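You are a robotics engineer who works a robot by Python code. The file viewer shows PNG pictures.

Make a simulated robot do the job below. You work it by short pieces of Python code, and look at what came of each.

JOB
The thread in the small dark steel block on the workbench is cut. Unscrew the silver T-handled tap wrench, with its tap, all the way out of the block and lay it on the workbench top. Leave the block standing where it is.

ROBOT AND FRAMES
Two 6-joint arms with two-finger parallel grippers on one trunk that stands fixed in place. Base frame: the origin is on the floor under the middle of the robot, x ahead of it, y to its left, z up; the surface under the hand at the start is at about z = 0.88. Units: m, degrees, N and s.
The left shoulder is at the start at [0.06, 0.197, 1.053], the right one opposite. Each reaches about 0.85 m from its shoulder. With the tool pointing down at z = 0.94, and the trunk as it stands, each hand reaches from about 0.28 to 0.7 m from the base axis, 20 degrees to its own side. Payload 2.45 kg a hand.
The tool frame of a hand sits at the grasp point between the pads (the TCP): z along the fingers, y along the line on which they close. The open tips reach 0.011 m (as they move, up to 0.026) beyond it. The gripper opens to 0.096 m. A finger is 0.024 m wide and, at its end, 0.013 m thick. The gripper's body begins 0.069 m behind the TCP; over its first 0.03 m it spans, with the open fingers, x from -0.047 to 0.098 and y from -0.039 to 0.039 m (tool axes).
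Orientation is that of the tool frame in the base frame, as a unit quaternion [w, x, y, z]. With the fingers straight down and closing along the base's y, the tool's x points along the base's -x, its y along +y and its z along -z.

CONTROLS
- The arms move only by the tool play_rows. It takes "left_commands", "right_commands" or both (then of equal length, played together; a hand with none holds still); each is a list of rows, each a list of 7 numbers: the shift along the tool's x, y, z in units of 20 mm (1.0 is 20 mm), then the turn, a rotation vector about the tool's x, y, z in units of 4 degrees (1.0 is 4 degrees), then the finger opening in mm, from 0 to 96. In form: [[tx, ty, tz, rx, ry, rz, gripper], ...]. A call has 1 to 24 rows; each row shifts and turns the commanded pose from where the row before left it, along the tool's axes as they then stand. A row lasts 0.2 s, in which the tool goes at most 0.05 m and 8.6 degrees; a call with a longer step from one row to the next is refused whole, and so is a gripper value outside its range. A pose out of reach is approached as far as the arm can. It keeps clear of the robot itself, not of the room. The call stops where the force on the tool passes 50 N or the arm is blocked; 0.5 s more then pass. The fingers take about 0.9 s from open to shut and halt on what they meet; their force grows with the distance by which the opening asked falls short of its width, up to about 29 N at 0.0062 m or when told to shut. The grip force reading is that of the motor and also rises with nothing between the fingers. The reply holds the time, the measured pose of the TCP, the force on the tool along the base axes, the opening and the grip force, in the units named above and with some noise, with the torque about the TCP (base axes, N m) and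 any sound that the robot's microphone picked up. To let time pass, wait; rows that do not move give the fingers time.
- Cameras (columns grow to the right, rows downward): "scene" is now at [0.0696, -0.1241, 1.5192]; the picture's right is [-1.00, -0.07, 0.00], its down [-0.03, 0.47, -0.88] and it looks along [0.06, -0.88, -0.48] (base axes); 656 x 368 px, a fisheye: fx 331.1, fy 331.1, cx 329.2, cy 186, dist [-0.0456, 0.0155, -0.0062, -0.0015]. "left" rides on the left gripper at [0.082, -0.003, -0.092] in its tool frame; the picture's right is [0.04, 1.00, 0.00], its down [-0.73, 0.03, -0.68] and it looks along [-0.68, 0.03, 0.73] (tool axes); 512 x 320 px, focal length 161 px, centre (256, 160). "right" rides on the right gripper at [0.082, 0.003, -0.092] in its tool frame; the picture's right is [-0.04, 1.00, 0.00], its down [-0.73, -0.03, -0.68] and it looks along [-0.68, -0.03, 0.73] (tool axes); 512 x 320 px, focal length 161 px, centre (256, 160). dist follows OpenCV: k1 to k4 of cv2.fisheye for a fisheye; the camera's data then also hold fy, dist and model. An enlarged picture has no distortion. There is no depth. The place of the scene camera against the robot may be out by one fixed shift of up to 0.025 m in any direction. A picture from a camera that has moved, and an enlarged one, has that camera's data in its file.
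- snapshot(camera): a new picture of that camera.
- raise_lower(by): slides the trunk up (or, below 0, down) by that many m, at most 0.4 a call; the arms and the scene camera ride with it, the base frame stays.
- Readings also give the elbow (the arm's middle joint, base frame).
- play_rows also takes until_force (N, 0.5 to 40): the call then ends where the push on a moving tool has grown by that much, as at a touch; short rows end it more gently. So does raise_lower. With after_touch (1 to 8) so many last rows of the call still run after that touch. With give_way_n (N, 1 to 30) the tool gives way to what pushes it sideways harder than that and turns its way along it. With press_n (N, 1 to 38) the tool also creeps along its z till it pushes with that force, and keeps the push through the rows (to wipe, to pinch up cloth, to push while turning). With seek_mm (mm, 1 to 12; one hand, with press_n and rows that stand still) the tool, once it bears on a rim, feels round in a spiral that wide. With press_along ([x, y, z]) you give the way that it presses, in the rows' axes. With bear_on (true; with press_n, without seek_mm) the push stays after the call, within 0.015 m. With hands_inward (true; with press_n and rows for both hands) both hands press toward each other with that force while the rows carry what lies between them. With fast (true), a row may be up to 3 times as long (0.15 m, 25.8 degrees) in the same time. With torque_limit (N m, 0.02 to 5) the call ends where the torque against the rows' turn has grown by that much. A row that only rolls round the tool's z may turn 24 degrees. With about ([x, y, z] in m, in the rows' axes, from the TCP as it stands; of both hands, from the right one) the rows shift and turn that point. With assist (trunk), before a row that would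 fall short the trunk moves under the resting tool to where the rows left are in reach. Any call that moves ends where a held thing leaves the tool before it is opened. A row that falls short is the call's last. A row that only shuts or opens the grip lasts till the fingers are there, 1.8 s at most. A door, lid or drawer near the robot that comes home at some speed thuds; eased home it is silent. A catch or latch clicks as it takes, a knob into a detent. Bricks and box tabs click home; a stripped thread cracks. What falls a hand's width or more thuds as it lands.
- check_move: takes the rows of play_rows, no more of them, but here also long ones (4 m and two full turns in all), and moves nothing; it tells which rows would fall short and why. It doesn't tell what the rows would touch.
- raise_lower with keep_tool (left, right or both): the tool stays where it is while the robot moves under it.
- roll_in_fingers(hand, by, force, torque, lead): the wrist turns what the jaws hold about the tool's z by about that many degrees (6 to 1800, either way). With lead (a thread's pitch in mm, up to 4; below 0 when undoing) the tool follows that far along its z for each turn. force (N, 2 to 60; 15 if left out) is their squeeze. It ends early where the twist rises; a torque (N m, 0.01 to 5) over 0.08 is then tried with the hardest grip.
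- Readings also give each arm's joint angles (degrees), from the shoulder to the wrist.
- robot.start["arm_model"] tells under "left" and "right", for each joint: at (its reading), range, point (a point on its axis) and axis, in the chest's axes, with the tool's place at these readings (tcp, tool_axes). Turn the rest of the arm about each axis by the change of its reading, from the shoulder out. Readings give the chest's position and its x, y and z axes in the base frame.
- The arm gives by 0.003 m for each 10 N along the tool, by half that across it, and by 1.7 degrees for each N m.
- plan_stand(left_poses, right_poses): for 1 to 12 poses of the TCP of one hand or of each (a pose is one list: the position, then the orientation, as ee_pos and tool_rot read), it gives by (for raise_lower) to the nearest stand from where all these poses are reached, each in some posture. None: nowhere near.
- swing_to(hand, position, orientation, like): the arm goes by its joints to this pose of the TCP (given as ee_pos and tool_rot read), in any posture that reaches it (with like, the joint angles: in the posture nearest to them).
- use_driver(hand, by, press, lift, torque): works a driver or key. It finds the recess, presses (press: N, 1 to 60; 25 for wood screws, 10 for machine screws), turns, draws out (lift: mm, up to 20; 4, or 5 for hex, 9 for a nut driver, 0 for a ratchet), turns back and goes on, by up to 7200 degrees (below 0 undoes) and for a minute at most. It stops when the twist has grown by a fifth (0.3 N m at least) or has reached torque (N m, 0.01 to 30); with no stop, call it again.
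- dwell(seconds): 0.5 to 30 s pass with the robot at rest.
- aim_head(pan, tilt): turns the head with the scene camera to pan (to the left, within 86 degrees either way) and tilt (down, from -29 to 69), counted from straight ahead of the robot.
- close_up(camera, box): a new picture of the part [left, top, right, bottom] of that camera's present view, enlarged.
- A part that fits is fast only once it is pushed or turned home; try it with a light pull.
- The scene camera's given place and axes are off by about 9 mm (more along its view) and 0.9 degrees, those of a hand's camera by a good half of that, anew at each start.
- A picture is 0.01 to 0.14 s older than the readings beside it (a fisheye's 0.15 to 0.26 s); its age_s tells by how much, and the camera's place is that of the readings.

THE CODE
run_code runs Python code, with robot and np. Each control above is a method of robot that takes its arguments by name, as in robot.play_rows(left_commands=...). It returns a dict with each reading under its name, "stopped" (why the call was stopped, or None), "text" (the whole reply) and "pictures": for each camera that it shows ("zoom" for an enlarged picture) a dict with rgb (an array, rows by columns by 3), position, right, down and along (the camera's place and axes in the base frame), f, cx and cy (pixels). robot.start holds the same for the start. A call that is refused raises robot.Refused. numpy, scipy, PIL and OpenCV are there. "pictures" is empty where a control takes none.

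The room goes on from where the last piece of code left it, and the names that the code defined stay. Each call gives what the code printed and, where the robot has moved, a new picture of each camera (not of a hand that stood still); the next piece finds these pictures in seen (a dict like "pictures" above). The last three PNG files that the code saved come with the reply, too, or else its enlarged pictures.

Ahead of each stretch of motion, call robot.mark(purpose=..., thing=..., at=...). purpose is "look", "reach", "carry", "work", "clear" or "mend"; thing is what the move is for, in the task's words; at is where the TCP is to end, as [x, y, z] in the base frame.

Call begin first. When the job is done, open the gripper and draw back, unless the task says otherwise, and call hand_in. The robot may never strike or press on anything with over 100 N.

Request:
begin()

```text
The code runs in /workdir/runs/start0.
time: 0.0
left_ee_pos: [0.465, -0.0493, 1.1434]
left_tool_rot: [0.001, 0.0, 1.0, 0.0]
left_ft_force: [-0.3, -0.2, 0.1]
left_torque: [0.01, 0.01, 0.05]
left_opening: 0.0959
left_grip_force: 0.1
left_joint angles: [-40.0, 39.8, 0.0, 62.2, -15.2, 91.1, 41.5]
left_elbow: [0.2436, 0.1323, 1.3264]
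right_ee_pos: [0.3524, -0.5121, 1.1293]
right_tool_rot: [0.0, -0.001, 1.0, 0.0]
right_ft_force: [0.6, -0.3, 0.5]
right_torque: [0.04, 0.0, 0.02]
right_opening: 0.0959
right_grip_force: 0.0
right_joint angles: [33.4, 5.6, 0.0, 79.4, -16.7, 83.9, -33.3]
right_elbow: [0.1184, -0.3449, 1.3504]
trunk travel left (down, up): [-0.528, 0.062]
chest position: [0.0006, 0.0008, 1.0505]
chest axes: [[1.0, 0.0, -0.0005], [0.0, 1.0, 0.0], [0.0005, 0.0, 1.0]]
head pan, tilt: [-85.9, 28.4]
at 0 s; pictures: scene, right, left
```

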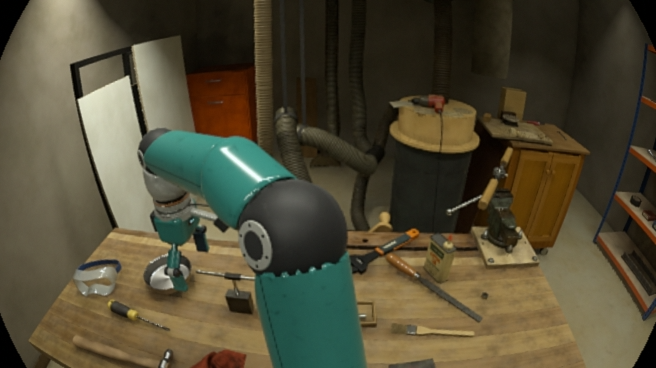

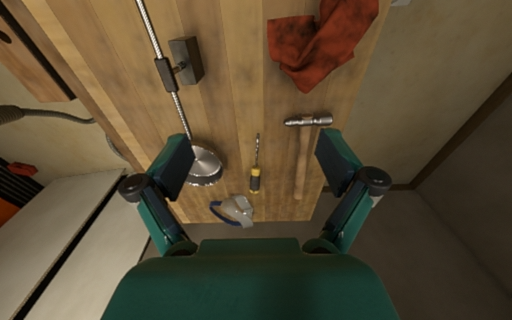

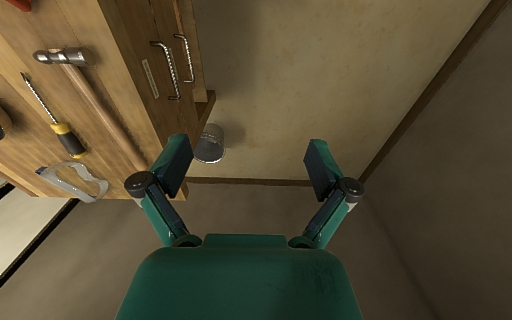

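```python
import pprint
from PIL import Image
s=robot.start
print(s.keys())
pprint.pprint(s['arm_model'])
for k,p in s['pictures'].items():
    print(k,{a:b for a,b in p.items() if a!='rgb'})
r1=robot.close_up(camera='scene',box=[180,240,290,330])
z1=r1['pictures']['zoom']; print({a:b for a,b in z1.items() if a!='rgb'}, z1['rgb'].shape)
r2=robot.close_up(camera='right',box=[110,0,250,150])
z2=r2['pictures']['zoom']; print({a:b for a,b in z2.items() if a!='rgb'}, z2['rgb'].shape)
r3=robot.close_up(camera='right',box=[145,30,215,105])
z3=r3['pictures']['zoom']; print({a:b for a,b in z3.items() if a!='rgb'}, z3['rgb'].shape)
```

```text
dict_keys(['stopped', 'text', 'time', 'left_ee_pos', 'left_tool_rot', 'left_ft_force', 'left_torque', 'left_opening', 'left_grip_force', 'left_joint angles', 'left_elbow', 'right_ee_pos', 'right_tool_rot', 'right_ft_force', 'right_torque', 'right_opening', 'right_grip_force', 'right_joint angles', 'right_elbow', 'trunk travel left (down, up)', 'chest position', 'chest axes', 'head pan, tilt', 'pictures', 'arm_model'])
{'left': {'at': [-40.04, 39.79, 0.0, 62.23, -15.16, 91.11, 41.46],
          'axis': [[-0.0005, 0.3429, 0.9394],
                   [0.6434, 0.7192, -0.2623],
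                   [0.0, 0.0, 0.0],
                   [0.6434, 0.7192, -0.2623],
                   [-0.7488, 0.6624, -0.0205],
                   [0.6626, 0.749, -0.0009],
                   [-0.0002, 0.0014, 1.0]],
          'point': [[0.0596, 0.143, -0.147],
                    [0.0595, 0.1972, 0.0015],
                    [0.1087, 0.1849, 0.0882],
                    [0.2443, 0.1317, 0.2752],
                    [0.3183, 0.0787, 0.3113],
                    [0.4635, -0.0498, 0.3153],
                    [0.4635, -0.0499, 0.2453]],
          'range': [[-129.0, 129.0],
                    [-84.0, 118.0],
                    [0.0, 0.0],
                    [2.0, 147.0],
                    [-164.0, 164.0],
                    [-115.0, 115.0],
                    [-172.0, 172.0]],
          'slides': [False, False, False, False, False, False, False],
          'tcp': [0.4635, -0.0501, 0.0937],
          'tool_axes': [[-1.0, 0.0006, -0.0002],
                        [0.0006, 1.0, -0.0014],
                        [0.0002, -0.0014, -1.0]]},
 'right': {'at': [33.41, 5.6, 0.0, 79.38, -16.71, 83.93, -33.26],
           'axis': [[0.0005, 0.3429, -0.9394],
                    [0.5505, 0.7841, 0.2865],
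                    [0.0, 0.0, 0.0],
                    [0.5505, 0.7841, 0.2865],
                    [0.8316, -0.5453, -0.1053],
                    [0.5484, 0.8362, 0.0005],
                    [0.0007, 0.0002, -1.0]],
           'point': [[0.0596, -0.1429, -0.147],
                     [0.0595, -0.1972, 0.0015],
                     [0.0676, -0.2365, 0.0936],
                     [0.1161, -0.3454, 0.2985],
                     [0.1893, -0.4056, 0.3227],
                     [0.3506, -0.5114, 0.3022],
                     [0.3507, -0.5114, 0.2322]],
           'range': [[-129.0, 129.0],
                     [-84.0, 118.0],
                     [0.0, 0.0],
                     [2.0, 147.0],
                     [-164.0, 164.0],
                     [-115.0, 115.0],
                     [-172.0, 172.0]],
           'slides': [False, False, False, False, False, False, False],
           'tcp': [0.3508, -0.5114, 0.0806],
           'tool_axes': [[-1.0, 0.0, -0.0007],
                         [0.0, 1.0, 0.0002],
                         [0.0007, 0.0002, -1.0]]}}
scene {'position': array([ 0.0696, -0.1241,  1.5192]), 'right': array([-9.975e-01, -7.080e-02,  5.000e-04]), 'down': array([-0.0341,  0.4747, -0.8795]), 'along': array([ 0.062 , -0.8773, -0.4759]), 'f': 331.1, 'cx': 329.2, 'cy': 186.0, 'fy': 331.1, 'dist': array([-0.0456,  0.0155, -0.0062, -0.0015]), 'model': 'fisheye', 'age_s': 0.186}
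right {'position': array([ 0.2698, -0.5085,  1.2232]), 'right': array([ 3.930e-02,  9.992e-01, -7.000e-04]), 'down': array([ 0.7336, -0.0284,  0.6791]), 'along': array([ 0.6785, -0.0272, -0.7341]), 'f': 160.9, 'cx': 256.0, 'cy': 160.0, 'age_s': 0.024}
left {'position': array([ 0.3831, -0.0518,  1.2359]), 'right': array([-0.0394,  0.9992, -0.001 ]), 'down': array([0.7339, 0.0296, 0.6787]), 'along': array([ 0.6782,  0.0259, -0.7345]), 'f': 160.9, 'cx': 256.0, 'cy': 160.0, 'age_s': 0.023}
{'position': array([ 0.0696, -0.1241,  1.5192]), 'right': array([-9.975e-01, -7.080e-02,  5.000e-04]), 'down': array([-0.0341,  0.4747, -0.8795]), 'along': array([ 0.062 , -0.8773, -0.4759]), 'f': 1592.5, 'cx': 847.2, 'cy': -212.9, 'age_s': 0.186} (656, 656, 3)
{'position': array([ 0.2698, -0.5085,  1.2232]), 'right': array([ 3.930e-02,  9.992e-01, -7.000e-04]), 'down': array([ 0.7336, -0.0284,  0.6791]), 'along': array([ 0.6785, -0.0272, -0.7341]), 'f': 343.4, 'cx': 418.1, 'cy': 341.3, 'age_s': 0.024} (320, 512, 3)
{'position': array([ 0.2698, -0.5085,  1.2232]), 'right': array([ 3.930e-02,  9.992e-01, -7.000e-04]), 'down': array([ 0.7336, -0.0284,  0.6791]), 'along': array([ 0.6785, -0.0272, -0.7341]), 'f': 686.7, 'cx': 580.3, 'cy': 554.7, 'age_s': 0.024} (320, 512, 3)
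at 0 s; pictures: 002_zoom.png, 003_zoom.png, 004_zoom.png
```

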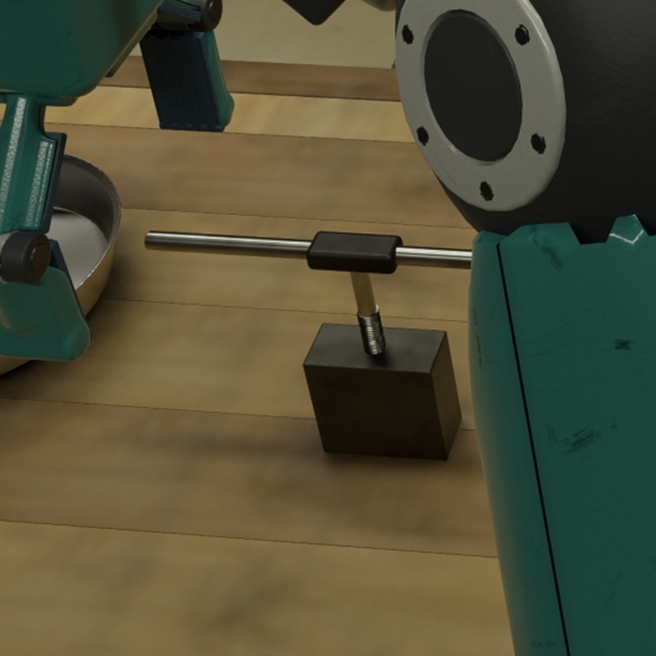

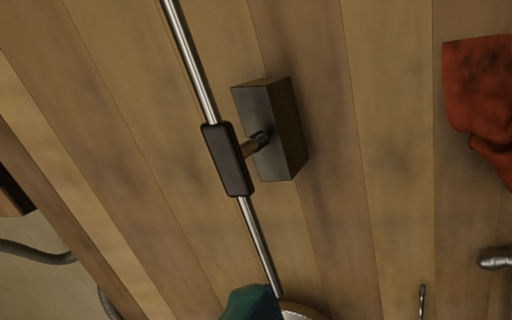

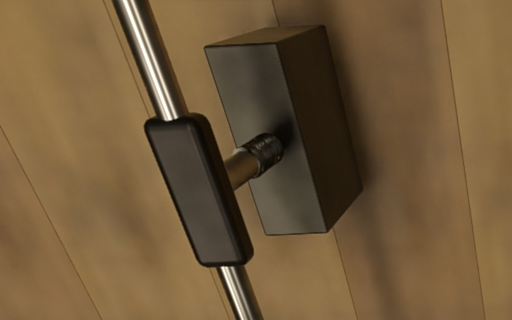

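```python
import cv2
from scipy.spatial.transform import Rotation as R
def ray(p,u,v):
    if p.get('model')=='fisheye':
        K=np.array([[p['f'],0,p['cx']],[0,p['fy'],p['cy']],[0,0,1]])
        x,y=cv2.fisheye.undistortPoints(np.array([[[u,v]]],float),K,np.array(p['dist'],float))[0,0]
    else:
        x=(u-p['cx'])/p['f'];y=(v-p['cy'])/p['f']
    d=np.array(p['along'])+x*np.array(p['right'])+y*np.array(p['down'])
    return np.array(p['position'],float),d/np.linalg.norm(d)
def tri(*rs):
    A=np.zeros((3,3));b=np.zeros(3)
    for o,d in rs:
        M=np.eye(3)-np.outer(d,d);A+=M;b+=M@o
    X=np.linalg.solve(A,b)
    return X,[round(float(np.linalg.norm(np.cross(X-o,d))),4) for o,d in rs]
def onz(p,u,v,z):
    o,d=ray(p,u,v);return o+d*(z-o[2])/d[2]
def proj(p,X):
    d=np.array(X)-p['position'];c=np.array([d@p['right'],d@p['down'],d@p['along']])
    if p.get('model')=='fisheye':
        K=np.array([[p['f'],0,p['cx']],[0,p['fy'],p['cy']],[0,0,1]])
        return cv2.fisheye.distortPoints((c[:2]/c[2]).reshape(1,1,2),K,np.array(p['dist'],float))[0,0]
    return np.array([p['cx']+p['f']*c[0]/c[2],p['cy']+p['f']*c[1]/c[2]])
np.set_printoptions(precision=4,suppress=True)
pairs={'blk top +x,+y':((303,364),(327,232)),'blk top -x,+y':((432,372),(276,42)),'blk top -x,-y':((446,331),(204,46)),'blk top +x,-y':((322,323),(266,235)),
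'blk bot +x,+y':((324,452),(363,188)),'blk bot -x,+y':((447,459),(325,25)),'tap entry':((375,349),(272,145))}
for k,(a,b) in pairs.items(): print(k,tri(ray(z1,*a),ray(z3,*b)))
print('end +x',tri(ray(z1,146,240),ray(z2,277,294)))
print('body +x',tri(ray(z1,310,247),ray(z3,230,263)))
print('body -x',tri(ray(z1,398,255),ray(z3,173,115)))
r=robot.close_up(camera='scene',box=[20,200,320,368]); za=r['pictures']['zoom']
r=robot.close_up(camera='scene',box=[320,200,620,368]); zb=r['pictures']['zoom']
r=robot.close_up(camera='scene',box=[215,265,265,320]); zc=r['pictures']['zoom']
```

```text
blk top +x,+y (array([ 0.3485, -0.6061,  0.9562]), [0.0023, 0.0023])
blk top -x,+y (array([ 0.292 , -0.6084,  0.9516]), [0.0031, 0.0031])
blk top -x,-y (array([ 0.2924, -0.6319,  0.9515]), [0.0029, 0.0029])
blk top +x,-y (array([ 0.3483, -0.6287,  0.9572]), [0.0025, 0.0025])
blk bot +x,+y (array([ 0.3488, -0.6068,  0.8976]), [0.0025, 0.0025])
blk bot -x,+y (array([ 0.2926, -0.6089,  0.8938]), [0.0033, 0.0033])
tap entry (array([ 0.3204, -0.6182,  0.9538]), [0.0025, 0.0025])
end +x (array([ 0.4106, -0.6174,  1.0154]), [0.0001, 0.0001])
body +x (array([ 0.337 , -0.6133,  1.0201]), [0.0018, 0.0018])
body -x (array([ 0.3016, -0.6187,  1.0117]), [0.0022, 0.0022])
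at 0 s; pictures: 005_zoom.png, 006_zoom.png, 007_zoom.png
```

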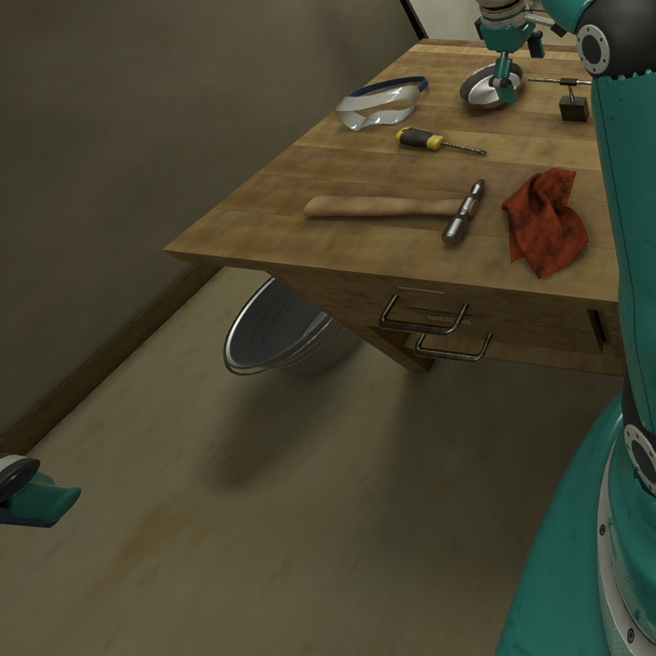

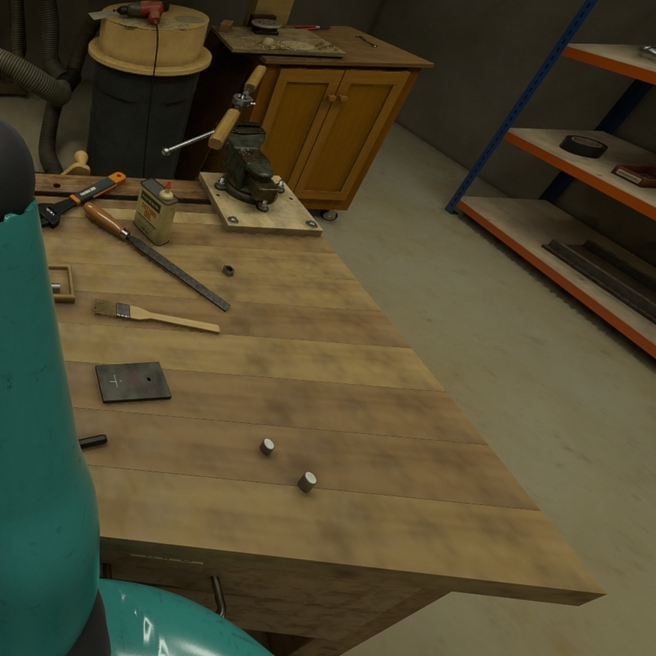

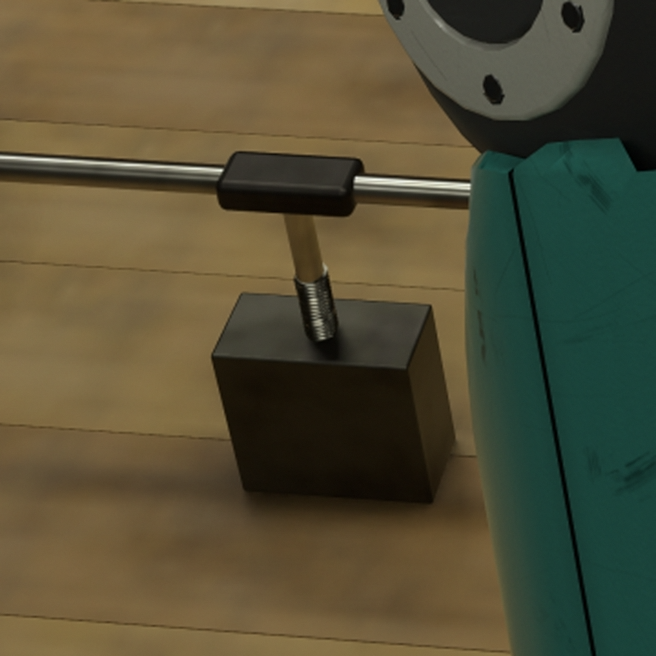

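```python
def Rq(q): return R.from_quat([q[1],q[2],q[3],q[0]])
def qR(r): q=r.as_quat(); return [q[3],q[0],q[1],q[2]]
RD=R.from_matrix(np.diag([-1.,1,-1]))
def Rdown(yaw): return R.from_euler('z',yaw,degrees=True)*RD
def rows_from(p0,R0,poses):
    rows=[];p=np.array(p0,float);Rc=R0
    for (q,Rn,g) in poses:
        t=Rc.inv().apply(np.array(q)-p)/0.02
        w=np.degrees((Rc.inv()*Rn).as_rotvec())/4
        rows.append([*map(float,t),*map(float,w),float(g)]);p=np.array(q,float);Rc=Rn
    return rows
for k,(a,b) in pairs.items():
    if 'bot' in k: print(k,onz(z1,*a,0.88),onz(z3,*b,0.88))
# could the left hand steady the block?
for pitch in (0,15,30):
  for yaw in (0,15):
    zt=np.array([np.sin(np.radians(yaw))*np.cos(np.radians(pitch)),-np.cos(np.radians(yaw))*np.cos(np.radians(pitch)),-np.sin(np.radians(pitch))])
    yt=np.cross(zt,[0,0,1]);yt/=np.linalg.norm(yt);xt=np.cross(yt,zt)
    try:
        o=robot.plan_stand(left_poses=[[0.32,-0.61,0.925,*map(float,qR(R.from_matrix(np.c_[xt,yt,zt])))]])
        print(pitch,yaw,o['text'])
    except Exception as e: print(e)
P0=np.array(s['right_ee_pos']);R0=Rq(s['right_tool_rot'])
P1=np.array([0.322,-0.622,1.072])
N=22
poses=[(P0+(P1-P0)*(i/N),Rdown(-178*i/N),96-(96-50)*i/N) for i in range(1,N+1)]
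rows=rows_from(P0,R0,poses)
print(robot.check_move(right_commands=rows)['text'])
print(robot.check_move(right_commands=rows+[[0,0,2.5,0,0,0,50],[0,0,0,0,0,-45,50]])['text'])
r=robot.close_up(camera='right',box=[150,33,210,95]); v0=r['pictures']['zoom']; print(r['text'])
```

```text
blk bot +x,+y [ 0.3542 -0.6212  0.88  ] [ 0.3557 -0.6112  0.88  ]
blk bot -x,+y [ 0.2947 -0.6215  0.88  ] [ 0.2965 -0.6113  0.88  ]
0 0 by: None
0 15 by: None
15 0 by: None
15 15 by: None
30 0 by: None
30 15 by: None
every row is in reach
every row is in reach
5.16 times; it has an f, cx and cy of its own
at 0 s; pictures: scene, 016_zoom.png
```

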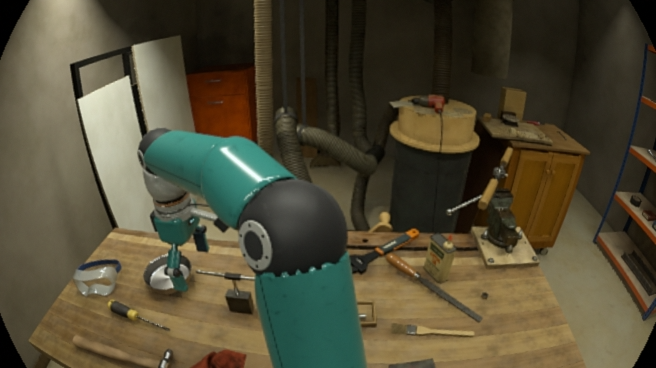

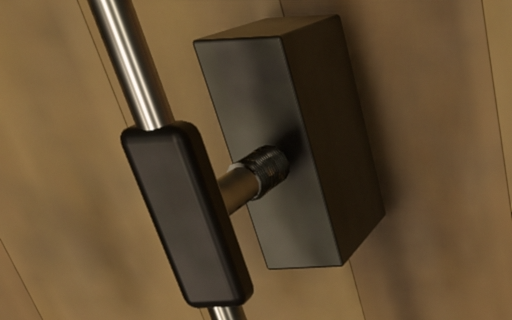

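```python
def zoom_at(cam,p,X,half,aspect=None):
    u,v=proj(p,X); W,H=(512,320) if cam!='scene' else (656,368)
    hw=half*(1.6 if cam!='scene' else 1)
    u=min(max(u,hw),W-hw);v=min(max(v,half),H-half)
    return robot.close_up(camera=cam,box=[float(u-hw),float(v-half),float(u+hw),float(v+half)])['pictures']['zoom']
def brief(o):
    Rr=Rq(o['right_tool_rot']);e=(Rr*RD.inv()).as_euler('zyx',degrees=True)
    print('t',o['time'],'pos',np.array(o['right_ee_pos']),'yaw/tilt',np.round(e,2),'F',o['right_ft_force'],'T',o['right_torque'],'open',o['right_opening'],'gf',o['right_grip_force'],'j7',o['right_joint angles'][-1],'stop',o['stopped'])
views=[]
views.append(dict(st=s,full=s['pictures']['right'],z=v0,z2=z2))
robot.mark(purpose='reach',thing='tap wrench',at=[0.322,-0.622,1.02])
o=robot.play_rows(right_commands=rows[:11]); brief(o); print(o['text'])
p=robot.snapshot(camera='right')['pictures']['right']
v1=zoom_at('right',p,[0.322,-0.62,0.96],45)
v1b=zoom_at('right',p,[0.322,-0.62,0.98],70)
views.append(dict(st=o,full=p,z=v1,z2=v1b))
```

```text
t 3.2 pos [ 0.3368 -0.5656  1.1028] yaw/tilt [-88.87   0.16   0.16] F [-0.1, -0.1, 0.9] T [0.02, 0.01, -0.02] open 0.0732 gf 0.0 j7 46.9 stop None
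time: 3.2
left_ee_pos: [0.4645, -0.0493, 1.1432]
left_tool_rot: [0.0, 0.0, 1.0, 0.0]
left_ft_force: [-0.6, 0.1, 0.3]
left_torque: [-0.03, -0.04, 0.02]
left_opening: 0.0959
left_grip_force: 0.0
left_joint angles: [-40.1, 39.8, 0.0, 62.4, -15.1, 91.1, 41.5]
left_elbow: [0.2436, 0.1323, 1.3264]
right_ee_pos: [0.3368, -0.5656, 1.1028]
right_tool_rot: [-0.002, 0.7, 0.714, 0.0]
right_ft_force: [-0.1, -0.1, 0.9]
right_torque: [0.02, 0.01, -0.02]
right_opening: 0.0732
right_grip_force: 0.0
right_joint angles: [42.5, 10.1, 0.0, 74.8, -14.8, 81.8, 46.9]
right_elbow: [0.1294, -0.3658, 1.3339]
right joints allow a turn about the tool's z of: [120.0, -220.0]
trunk travel left (down, up): [-0.528, 0.062]
chest position: [0.0005, 0.0008, 1.0505]
chest axes: [[1.0, 0.0, -0.0004], [0.0, 1.0, 0.0], [0.0004, 0.0, 1.0]]
head pan, tilt: [-85.9, 28.4]
at 3 s; pictures: scene, right, 020_zoom.png, 021_zoom.png
```

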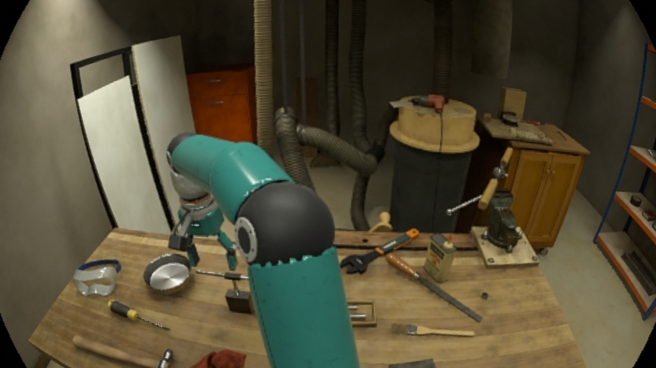

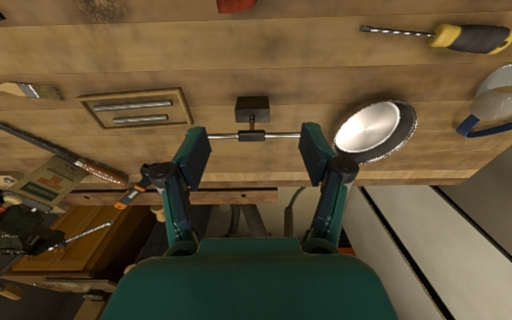

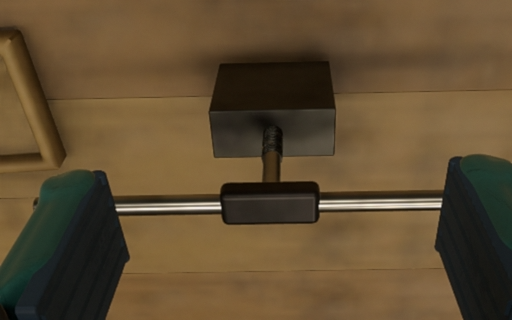

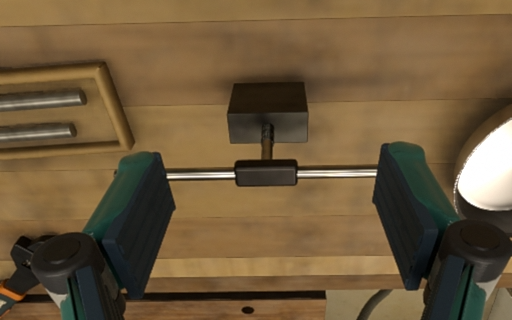

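```python
v1c=robot.close_up(camera='right',box=[209,92,295,146])['pictures']['zoom']
views[1]['z3']=v1c
def save(p,name,sc=2,gamma=0.7,crop=None,grid=0):
    im=p['rgb'] if isinstance(p,dict) else p
    x0=y0=0
    if crop: x0,y0,x1,y1=crop; im=im[y0:y1,x0:x1]
    im=(255*(im/255.)**gamma).astype(np.uint8)
    im=cv2.resize(im,None,fx=sc,fy=sc,interpolation=cv2.INTER_CUBIC)
    Image.fromarray(im).save(name)
save(v0,'a.png');save(v1c,'b.png')
save(zc,'c.png',sc=5,crop=(240,200,400,380))
```

```text
at 3 s; pictures: a.png, b.png, c.png
```

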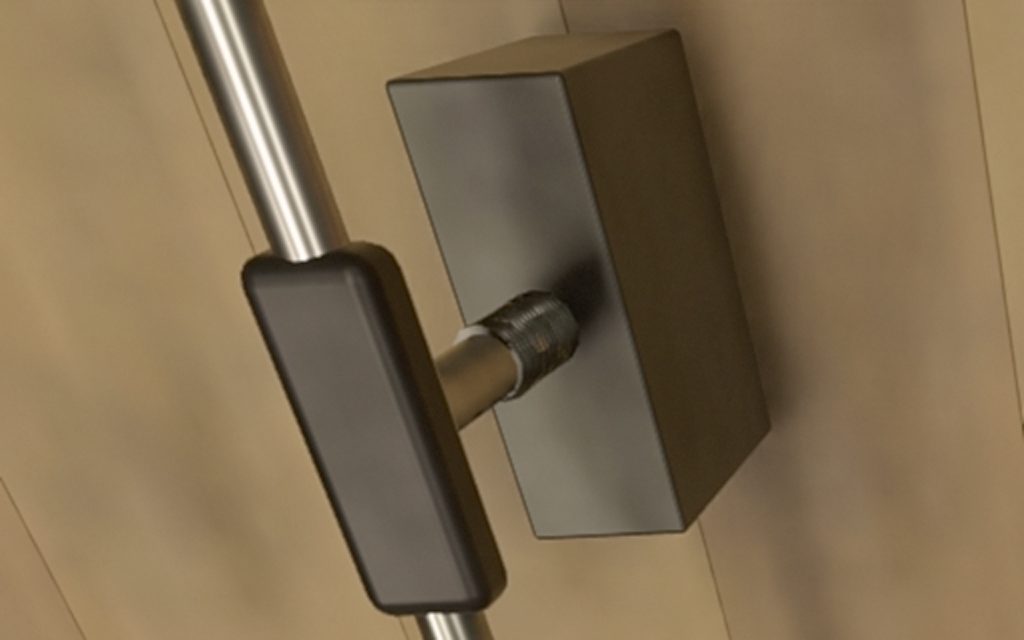

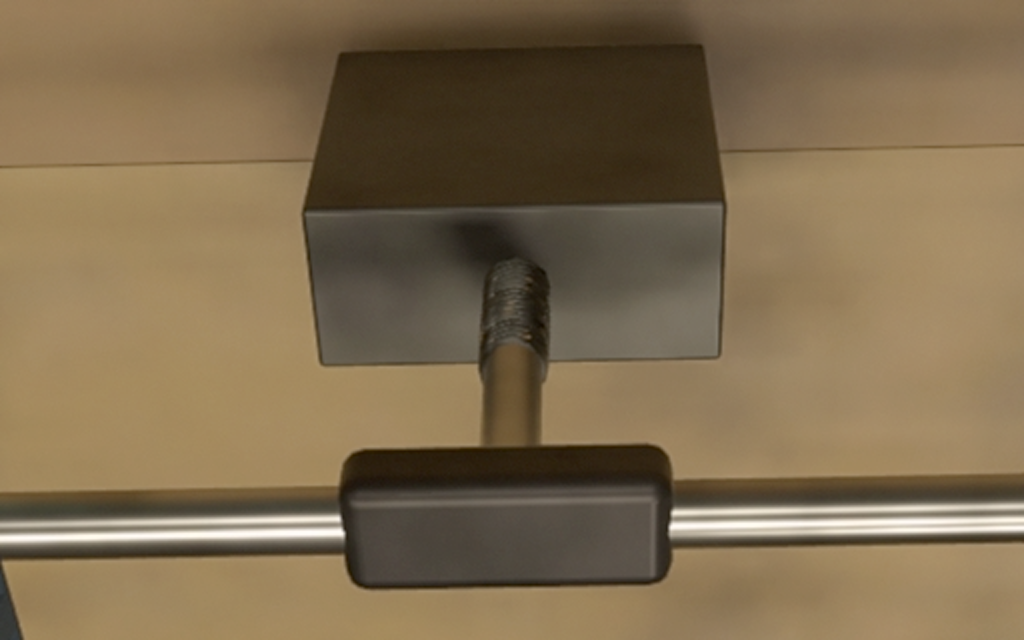

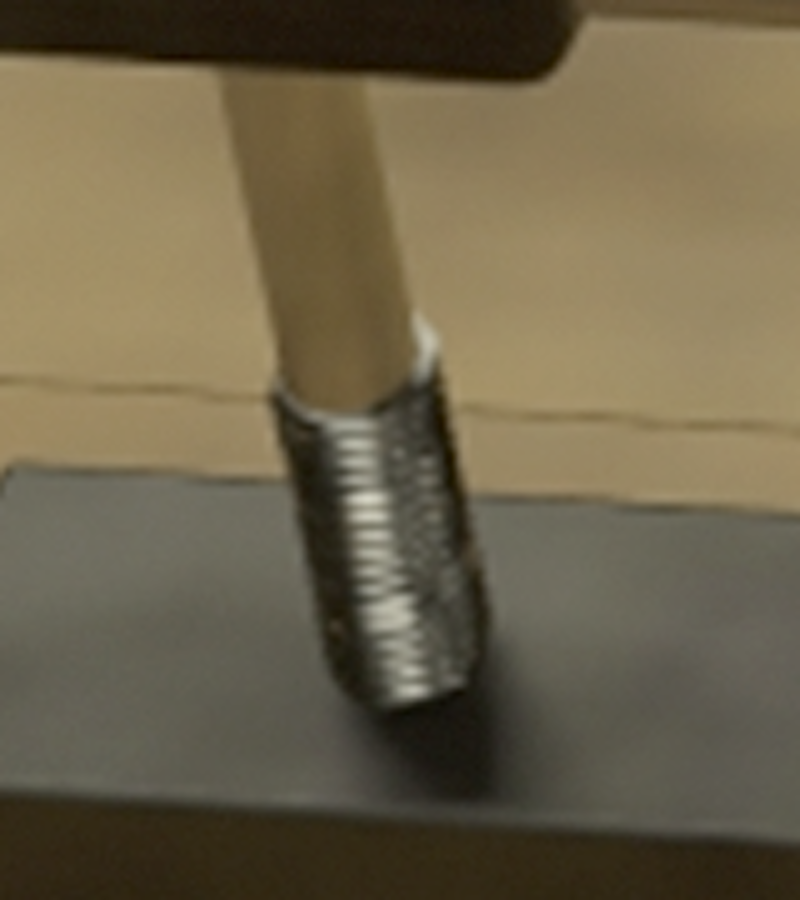

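```python
h=lambda u,v:((u+.5)/2-.5,(v+.5)/2-.5)
obs0={(1,1,1):h(685,531),(-1,1,1):h(562,72),(-1,-1,1):h(386,82),(1,-1,1):h(535,539),(1,1,0):h(771,428),(-1,1,0):h(678,28),(-1,-1,0):h(534,36)}
obs1={(1,1,1):h(726,202),(-1,1,1):h(303,210),(-1,-1,1):h(320,366),(1,-1,1):h(721,358),(1,1,0):h(703,44),(-1,1,0):h(338,52)}
for k in obs1: print(k,tri(ray(v0,*obs0[k]),ray(v1c,*obs1[k])))
print('body top centre',tri(ray(v0,*h(368,447)),ray(v1c,*h(507,541))))
```

```text
(1, 1, 1) (array([ 0.3622, -0.6183,  0.9156]), [0.0019, 0.0019])
(-1, 1, 1) (array([ 0.297 , -0.6165,  0.9192]), [0.0018, 0.0018])
(-1, -1, 1) (array([ 0.297 , -0.6422,  0.921 ]), [0.0017, 0.0017])
(1, -1, 1) (array([ 0.3623, -0.6449,  0.9161]), [0.0018, 0.0018])
(1, 1, 0) (array([ 0.3617, -0.617 ,  0.855 ]), [0.002, 0.002])
(-1, 1, 0) (array([ 0.2971, -0.6157,  0.8591]), [0.0021, 0.0021])
body top centre (array([ 0.3291, -0.632 ,  0.9856]), [0.0013, 0.0013])
at 3 s; pictures: none, as the robot has not moved
```

```python
Pc,Rc=poses[10][0],poses[10][1]
P1=np.array([0.324,-0.624,1.068])
poses2=[(Pc+(P1-Pc)*(i/11),Rdown(-89-89*i/11),73-(73-50)*i/11) for i in range(1,12)]
o=robot.play_rows(right_commands=rows_from(Pc,Rc,poses2)); brief(o); print(o['text'])
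Pc,Rc=poses2[-1][:2]
p=robot.snapshot(camera='right')['pictures']['right']
v2=zoom_at('right',p,[0.324,-0.624,0.955],40)
v2b=zoom_at('right',p,[0.324,-0.624,0.98],90)
views.append(dict(st=o,full=p,z=v2,z2=v2b))
sc2=robot.close_up(camera='scene',box=[180,225,280,325])['pictures']['zoom']
save(v2,'a.png');save(v2b,'b.png');save(sc2,'c.png',sc=1.5)
```

```text
t 6.3 pos [ 0.3206 -0.621   1.0703] yaw/tilt [-178.05    0.     -0.  ] F [0.1, 0.2, 0.3] T [0.0, 0.01, 0.02] open 0.0491 gf 0.0 j7 128.2 stop None
time: 6.3
left_ee_pos: [0.4646, -0.0493, 1.1431]
left_tool_rot: [0.0, 0.0, 1.0, 0.0]
left_ft_force: [0.1, 0.5, 0.2]
left_torque: [0.01, 0.02, -0.02]
left_opening: 0.0959
left_grip_force: 0.1
left_joint angles: [-40.1, 39.8, 0.0, 62.4, -15.1, 91.1, 41.5]
left_elbow: [0.2436, 0.1323, 1.3264]
right_ee_pos: [0.3206, -0.621, 1.0703]
right_tool_rot: [0.0, 1.0, 0.017, 0.0]
right_ft_force: [0.1, 0.2, 0.3]
right_torque: [0.0, 0.01, 0.02]
right_opening: 0.0491
right_grip_force: 0.0
right_joint angles: [50.4, 16.7, 0.0, 68.1, -12.8, 79.7, 128.2]
right_elbow: [0.1455, -0.3962, 1.3082]
right joints allow a turn about the tool's z of: [40.0, -300.0]
trunk travel left (down, up): [-0.528, 0.062]
chest position: [0.0005, 0.0008, 1.0505]
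chest axes: [[1.0, 0.0, -0.0005], [0.0, 1.0, 0.0], [0.0005, 0.0, 1.0]]
head pan, tilt: [-85.9, 28.4]
at 6 s; pictures: scene, right, a.png, b.png, c.png
```

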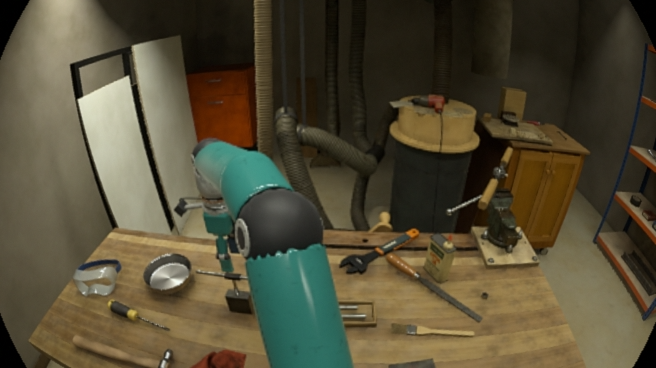

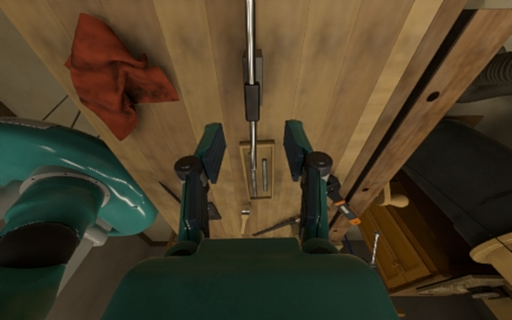

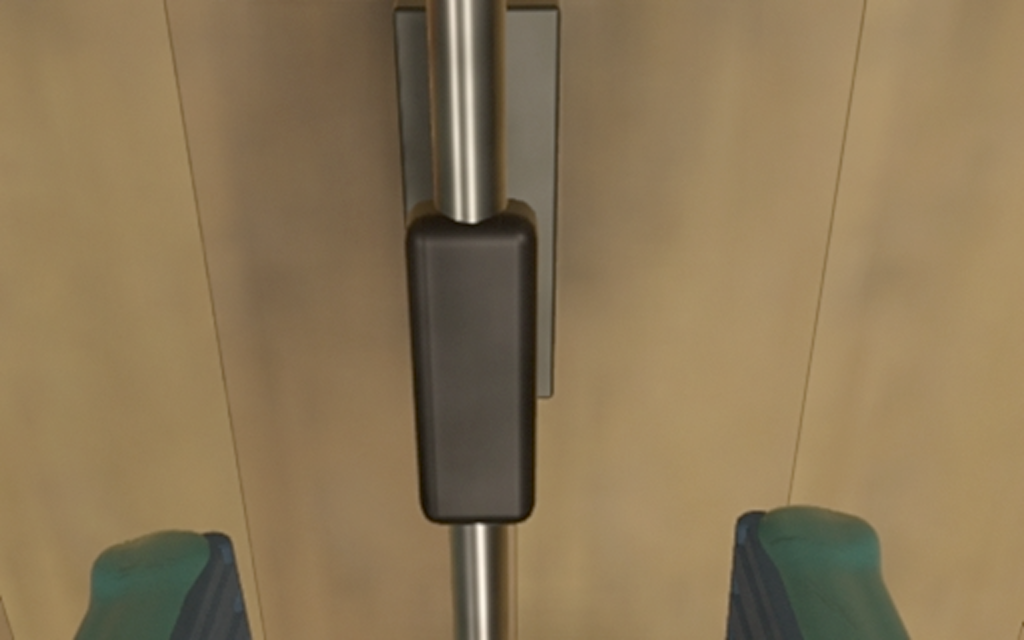

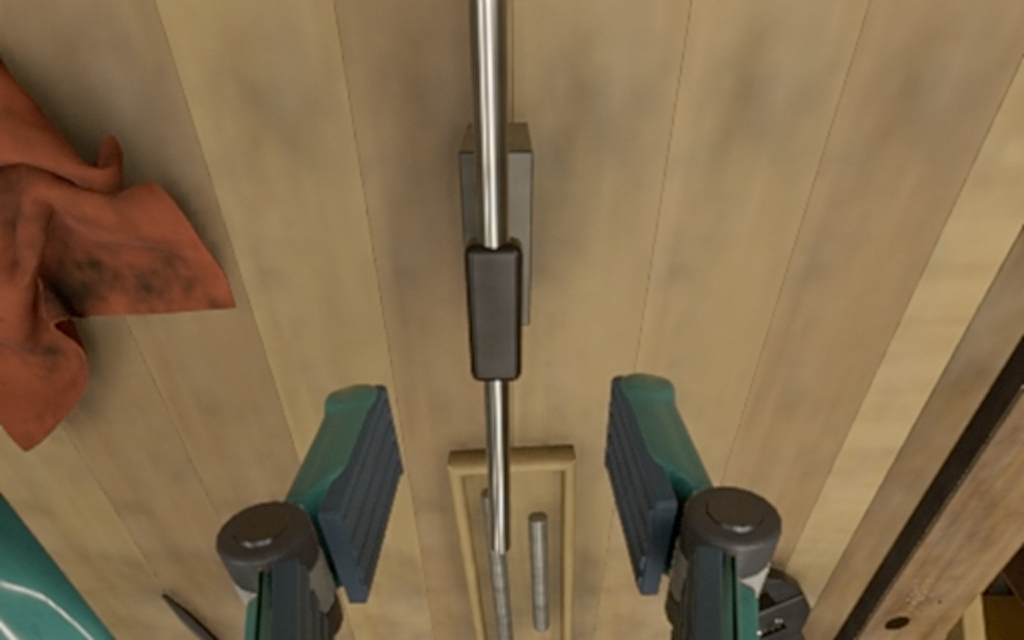

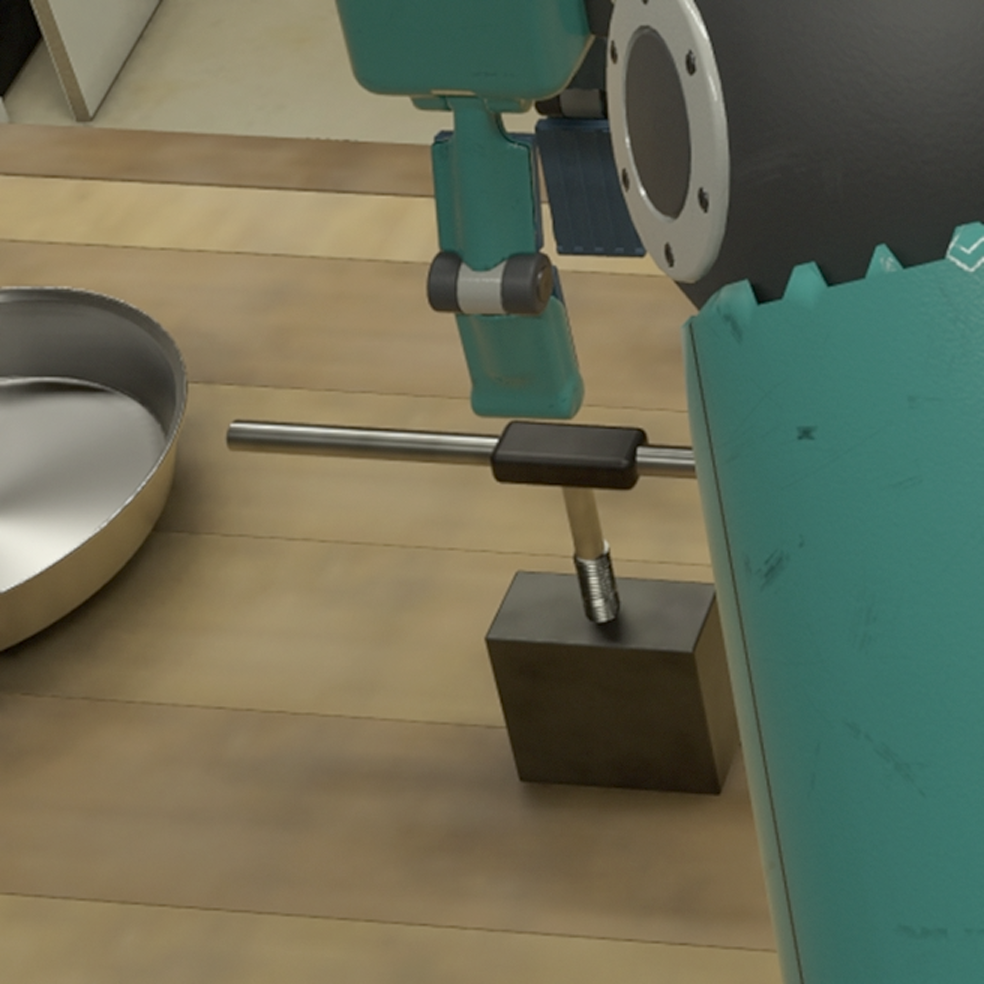

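```python
from scipy.optimize import least_squares
def corr(p,st,he):
    Rt=Rq(st['right_tool_rot']);q=dict(p)
    q['position']=np.array(p['position'])+Rt.apply(he[:3])
    dR=R.from_rotvec(Rt.apply(he[3:6]))
    for k in('right','down','along'): q[k]=dR.apply(p[k])
    if len(he)>6: q['f']=p['f']*(1+he[6])
    return q
def projN(p,X):
    d=np.asarray(X)-p['position'];zz=d@p['along']
    return np.stack([p['cx']+p['f']*(d@p['right'])/zz,p['cy']+p['f']*(d@p['down'])/zz],-1)
X0,X1,Y0,Y1=-0.05,0.70,-0.90,-0.30
def ortho(p,z,res=0.001):
    xs=np.arange(X0,X1,res);ys=np.arange(Y1,Y0,-res)
    G=np.stack([*np.meshgrid(xs,ys),np.full((len(ys),len(xs)),z)],-1)
    uv=projN(p,G).astype(np.float32)-0.5
    uv[((G-p['position'])@p['along'])<0.02]=-10
    return cv2.remap(p['rgb'],uv[...,0],uv[...,1],cv2.INTER_CUBIC)
ims=[ortho(v['full'],0.88) for v in views]
Image.fromarray(np.vstack([np.hstack(ims[:2]),np.hstack([ims[2],(np.mean(ims,0)).astype(np.uint8)])])).save('a.png')
for v in views:
    for k in v:
        if k!='st': print(k,v[k]['position'],v[k]['along'],v[k]['f'],v[k]['cx'],v[k]['cy'])
vf=robot.close_up(camera='right',box=[188,108,320,190])['pictures']['zoom'];views[2]['f']=vf
save(vf,'b.png',sc=3)
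v2c=robot.close_up(camera='right',box=[190,44,318,124])['pictures']['zoom'];views[2]['z3']=v2c
save(v2c,'c.png',sc=3)
```

```text
full [ 0.2698 -0.5085  1.2232] [ 0.6785 -0.0272 -0.7341] 160.9 256.0 160.0
z [ 0.2698 -0.5085  1.2232] [ 0.6785 -0.0272 -0.7341] 830.7 648.3 655.5
z2 [ 0.2698 -0.5085  1.2232] [ 0.6785 -0.0272 -0.7341] 343.4 418.1 341.3
full [ 0.3396 -0.4852  1.1961] [-0.0175 -0.6763 -0.7365] 160.9 256.0 160.0
z [ 0.3396 -0.4852  1.1961] [-0.0175 -0.6763 -0.7365] 572.3 285.9 289.8
z2 [ 0.3396 -0.4852  1.1961] [-0.0175 -0.6763 -0.7365] 367.9 276.3 228.6
z3 [ 0.3396 -0.4852  1.1961] [-0.0175 -0.6763 -0.7365] 953.8 279.7 403.0
full [ 0.4039 -0.6232  1.1619] [-0.6791  0.0046 -0.7341] 160.9 256.0 160.0
z [ 0.4039 -0.6232  1.1619] [-0.6791  0.0046 -0.7341] 643.8 252.0 415.6
z2 [ 0.4039 -0.6232  1.1619] [-0.6791  0.0046 -0.7341] 286.1 254.0 258.8
at 6 s; pictures: a.png, b.png, c.png
```

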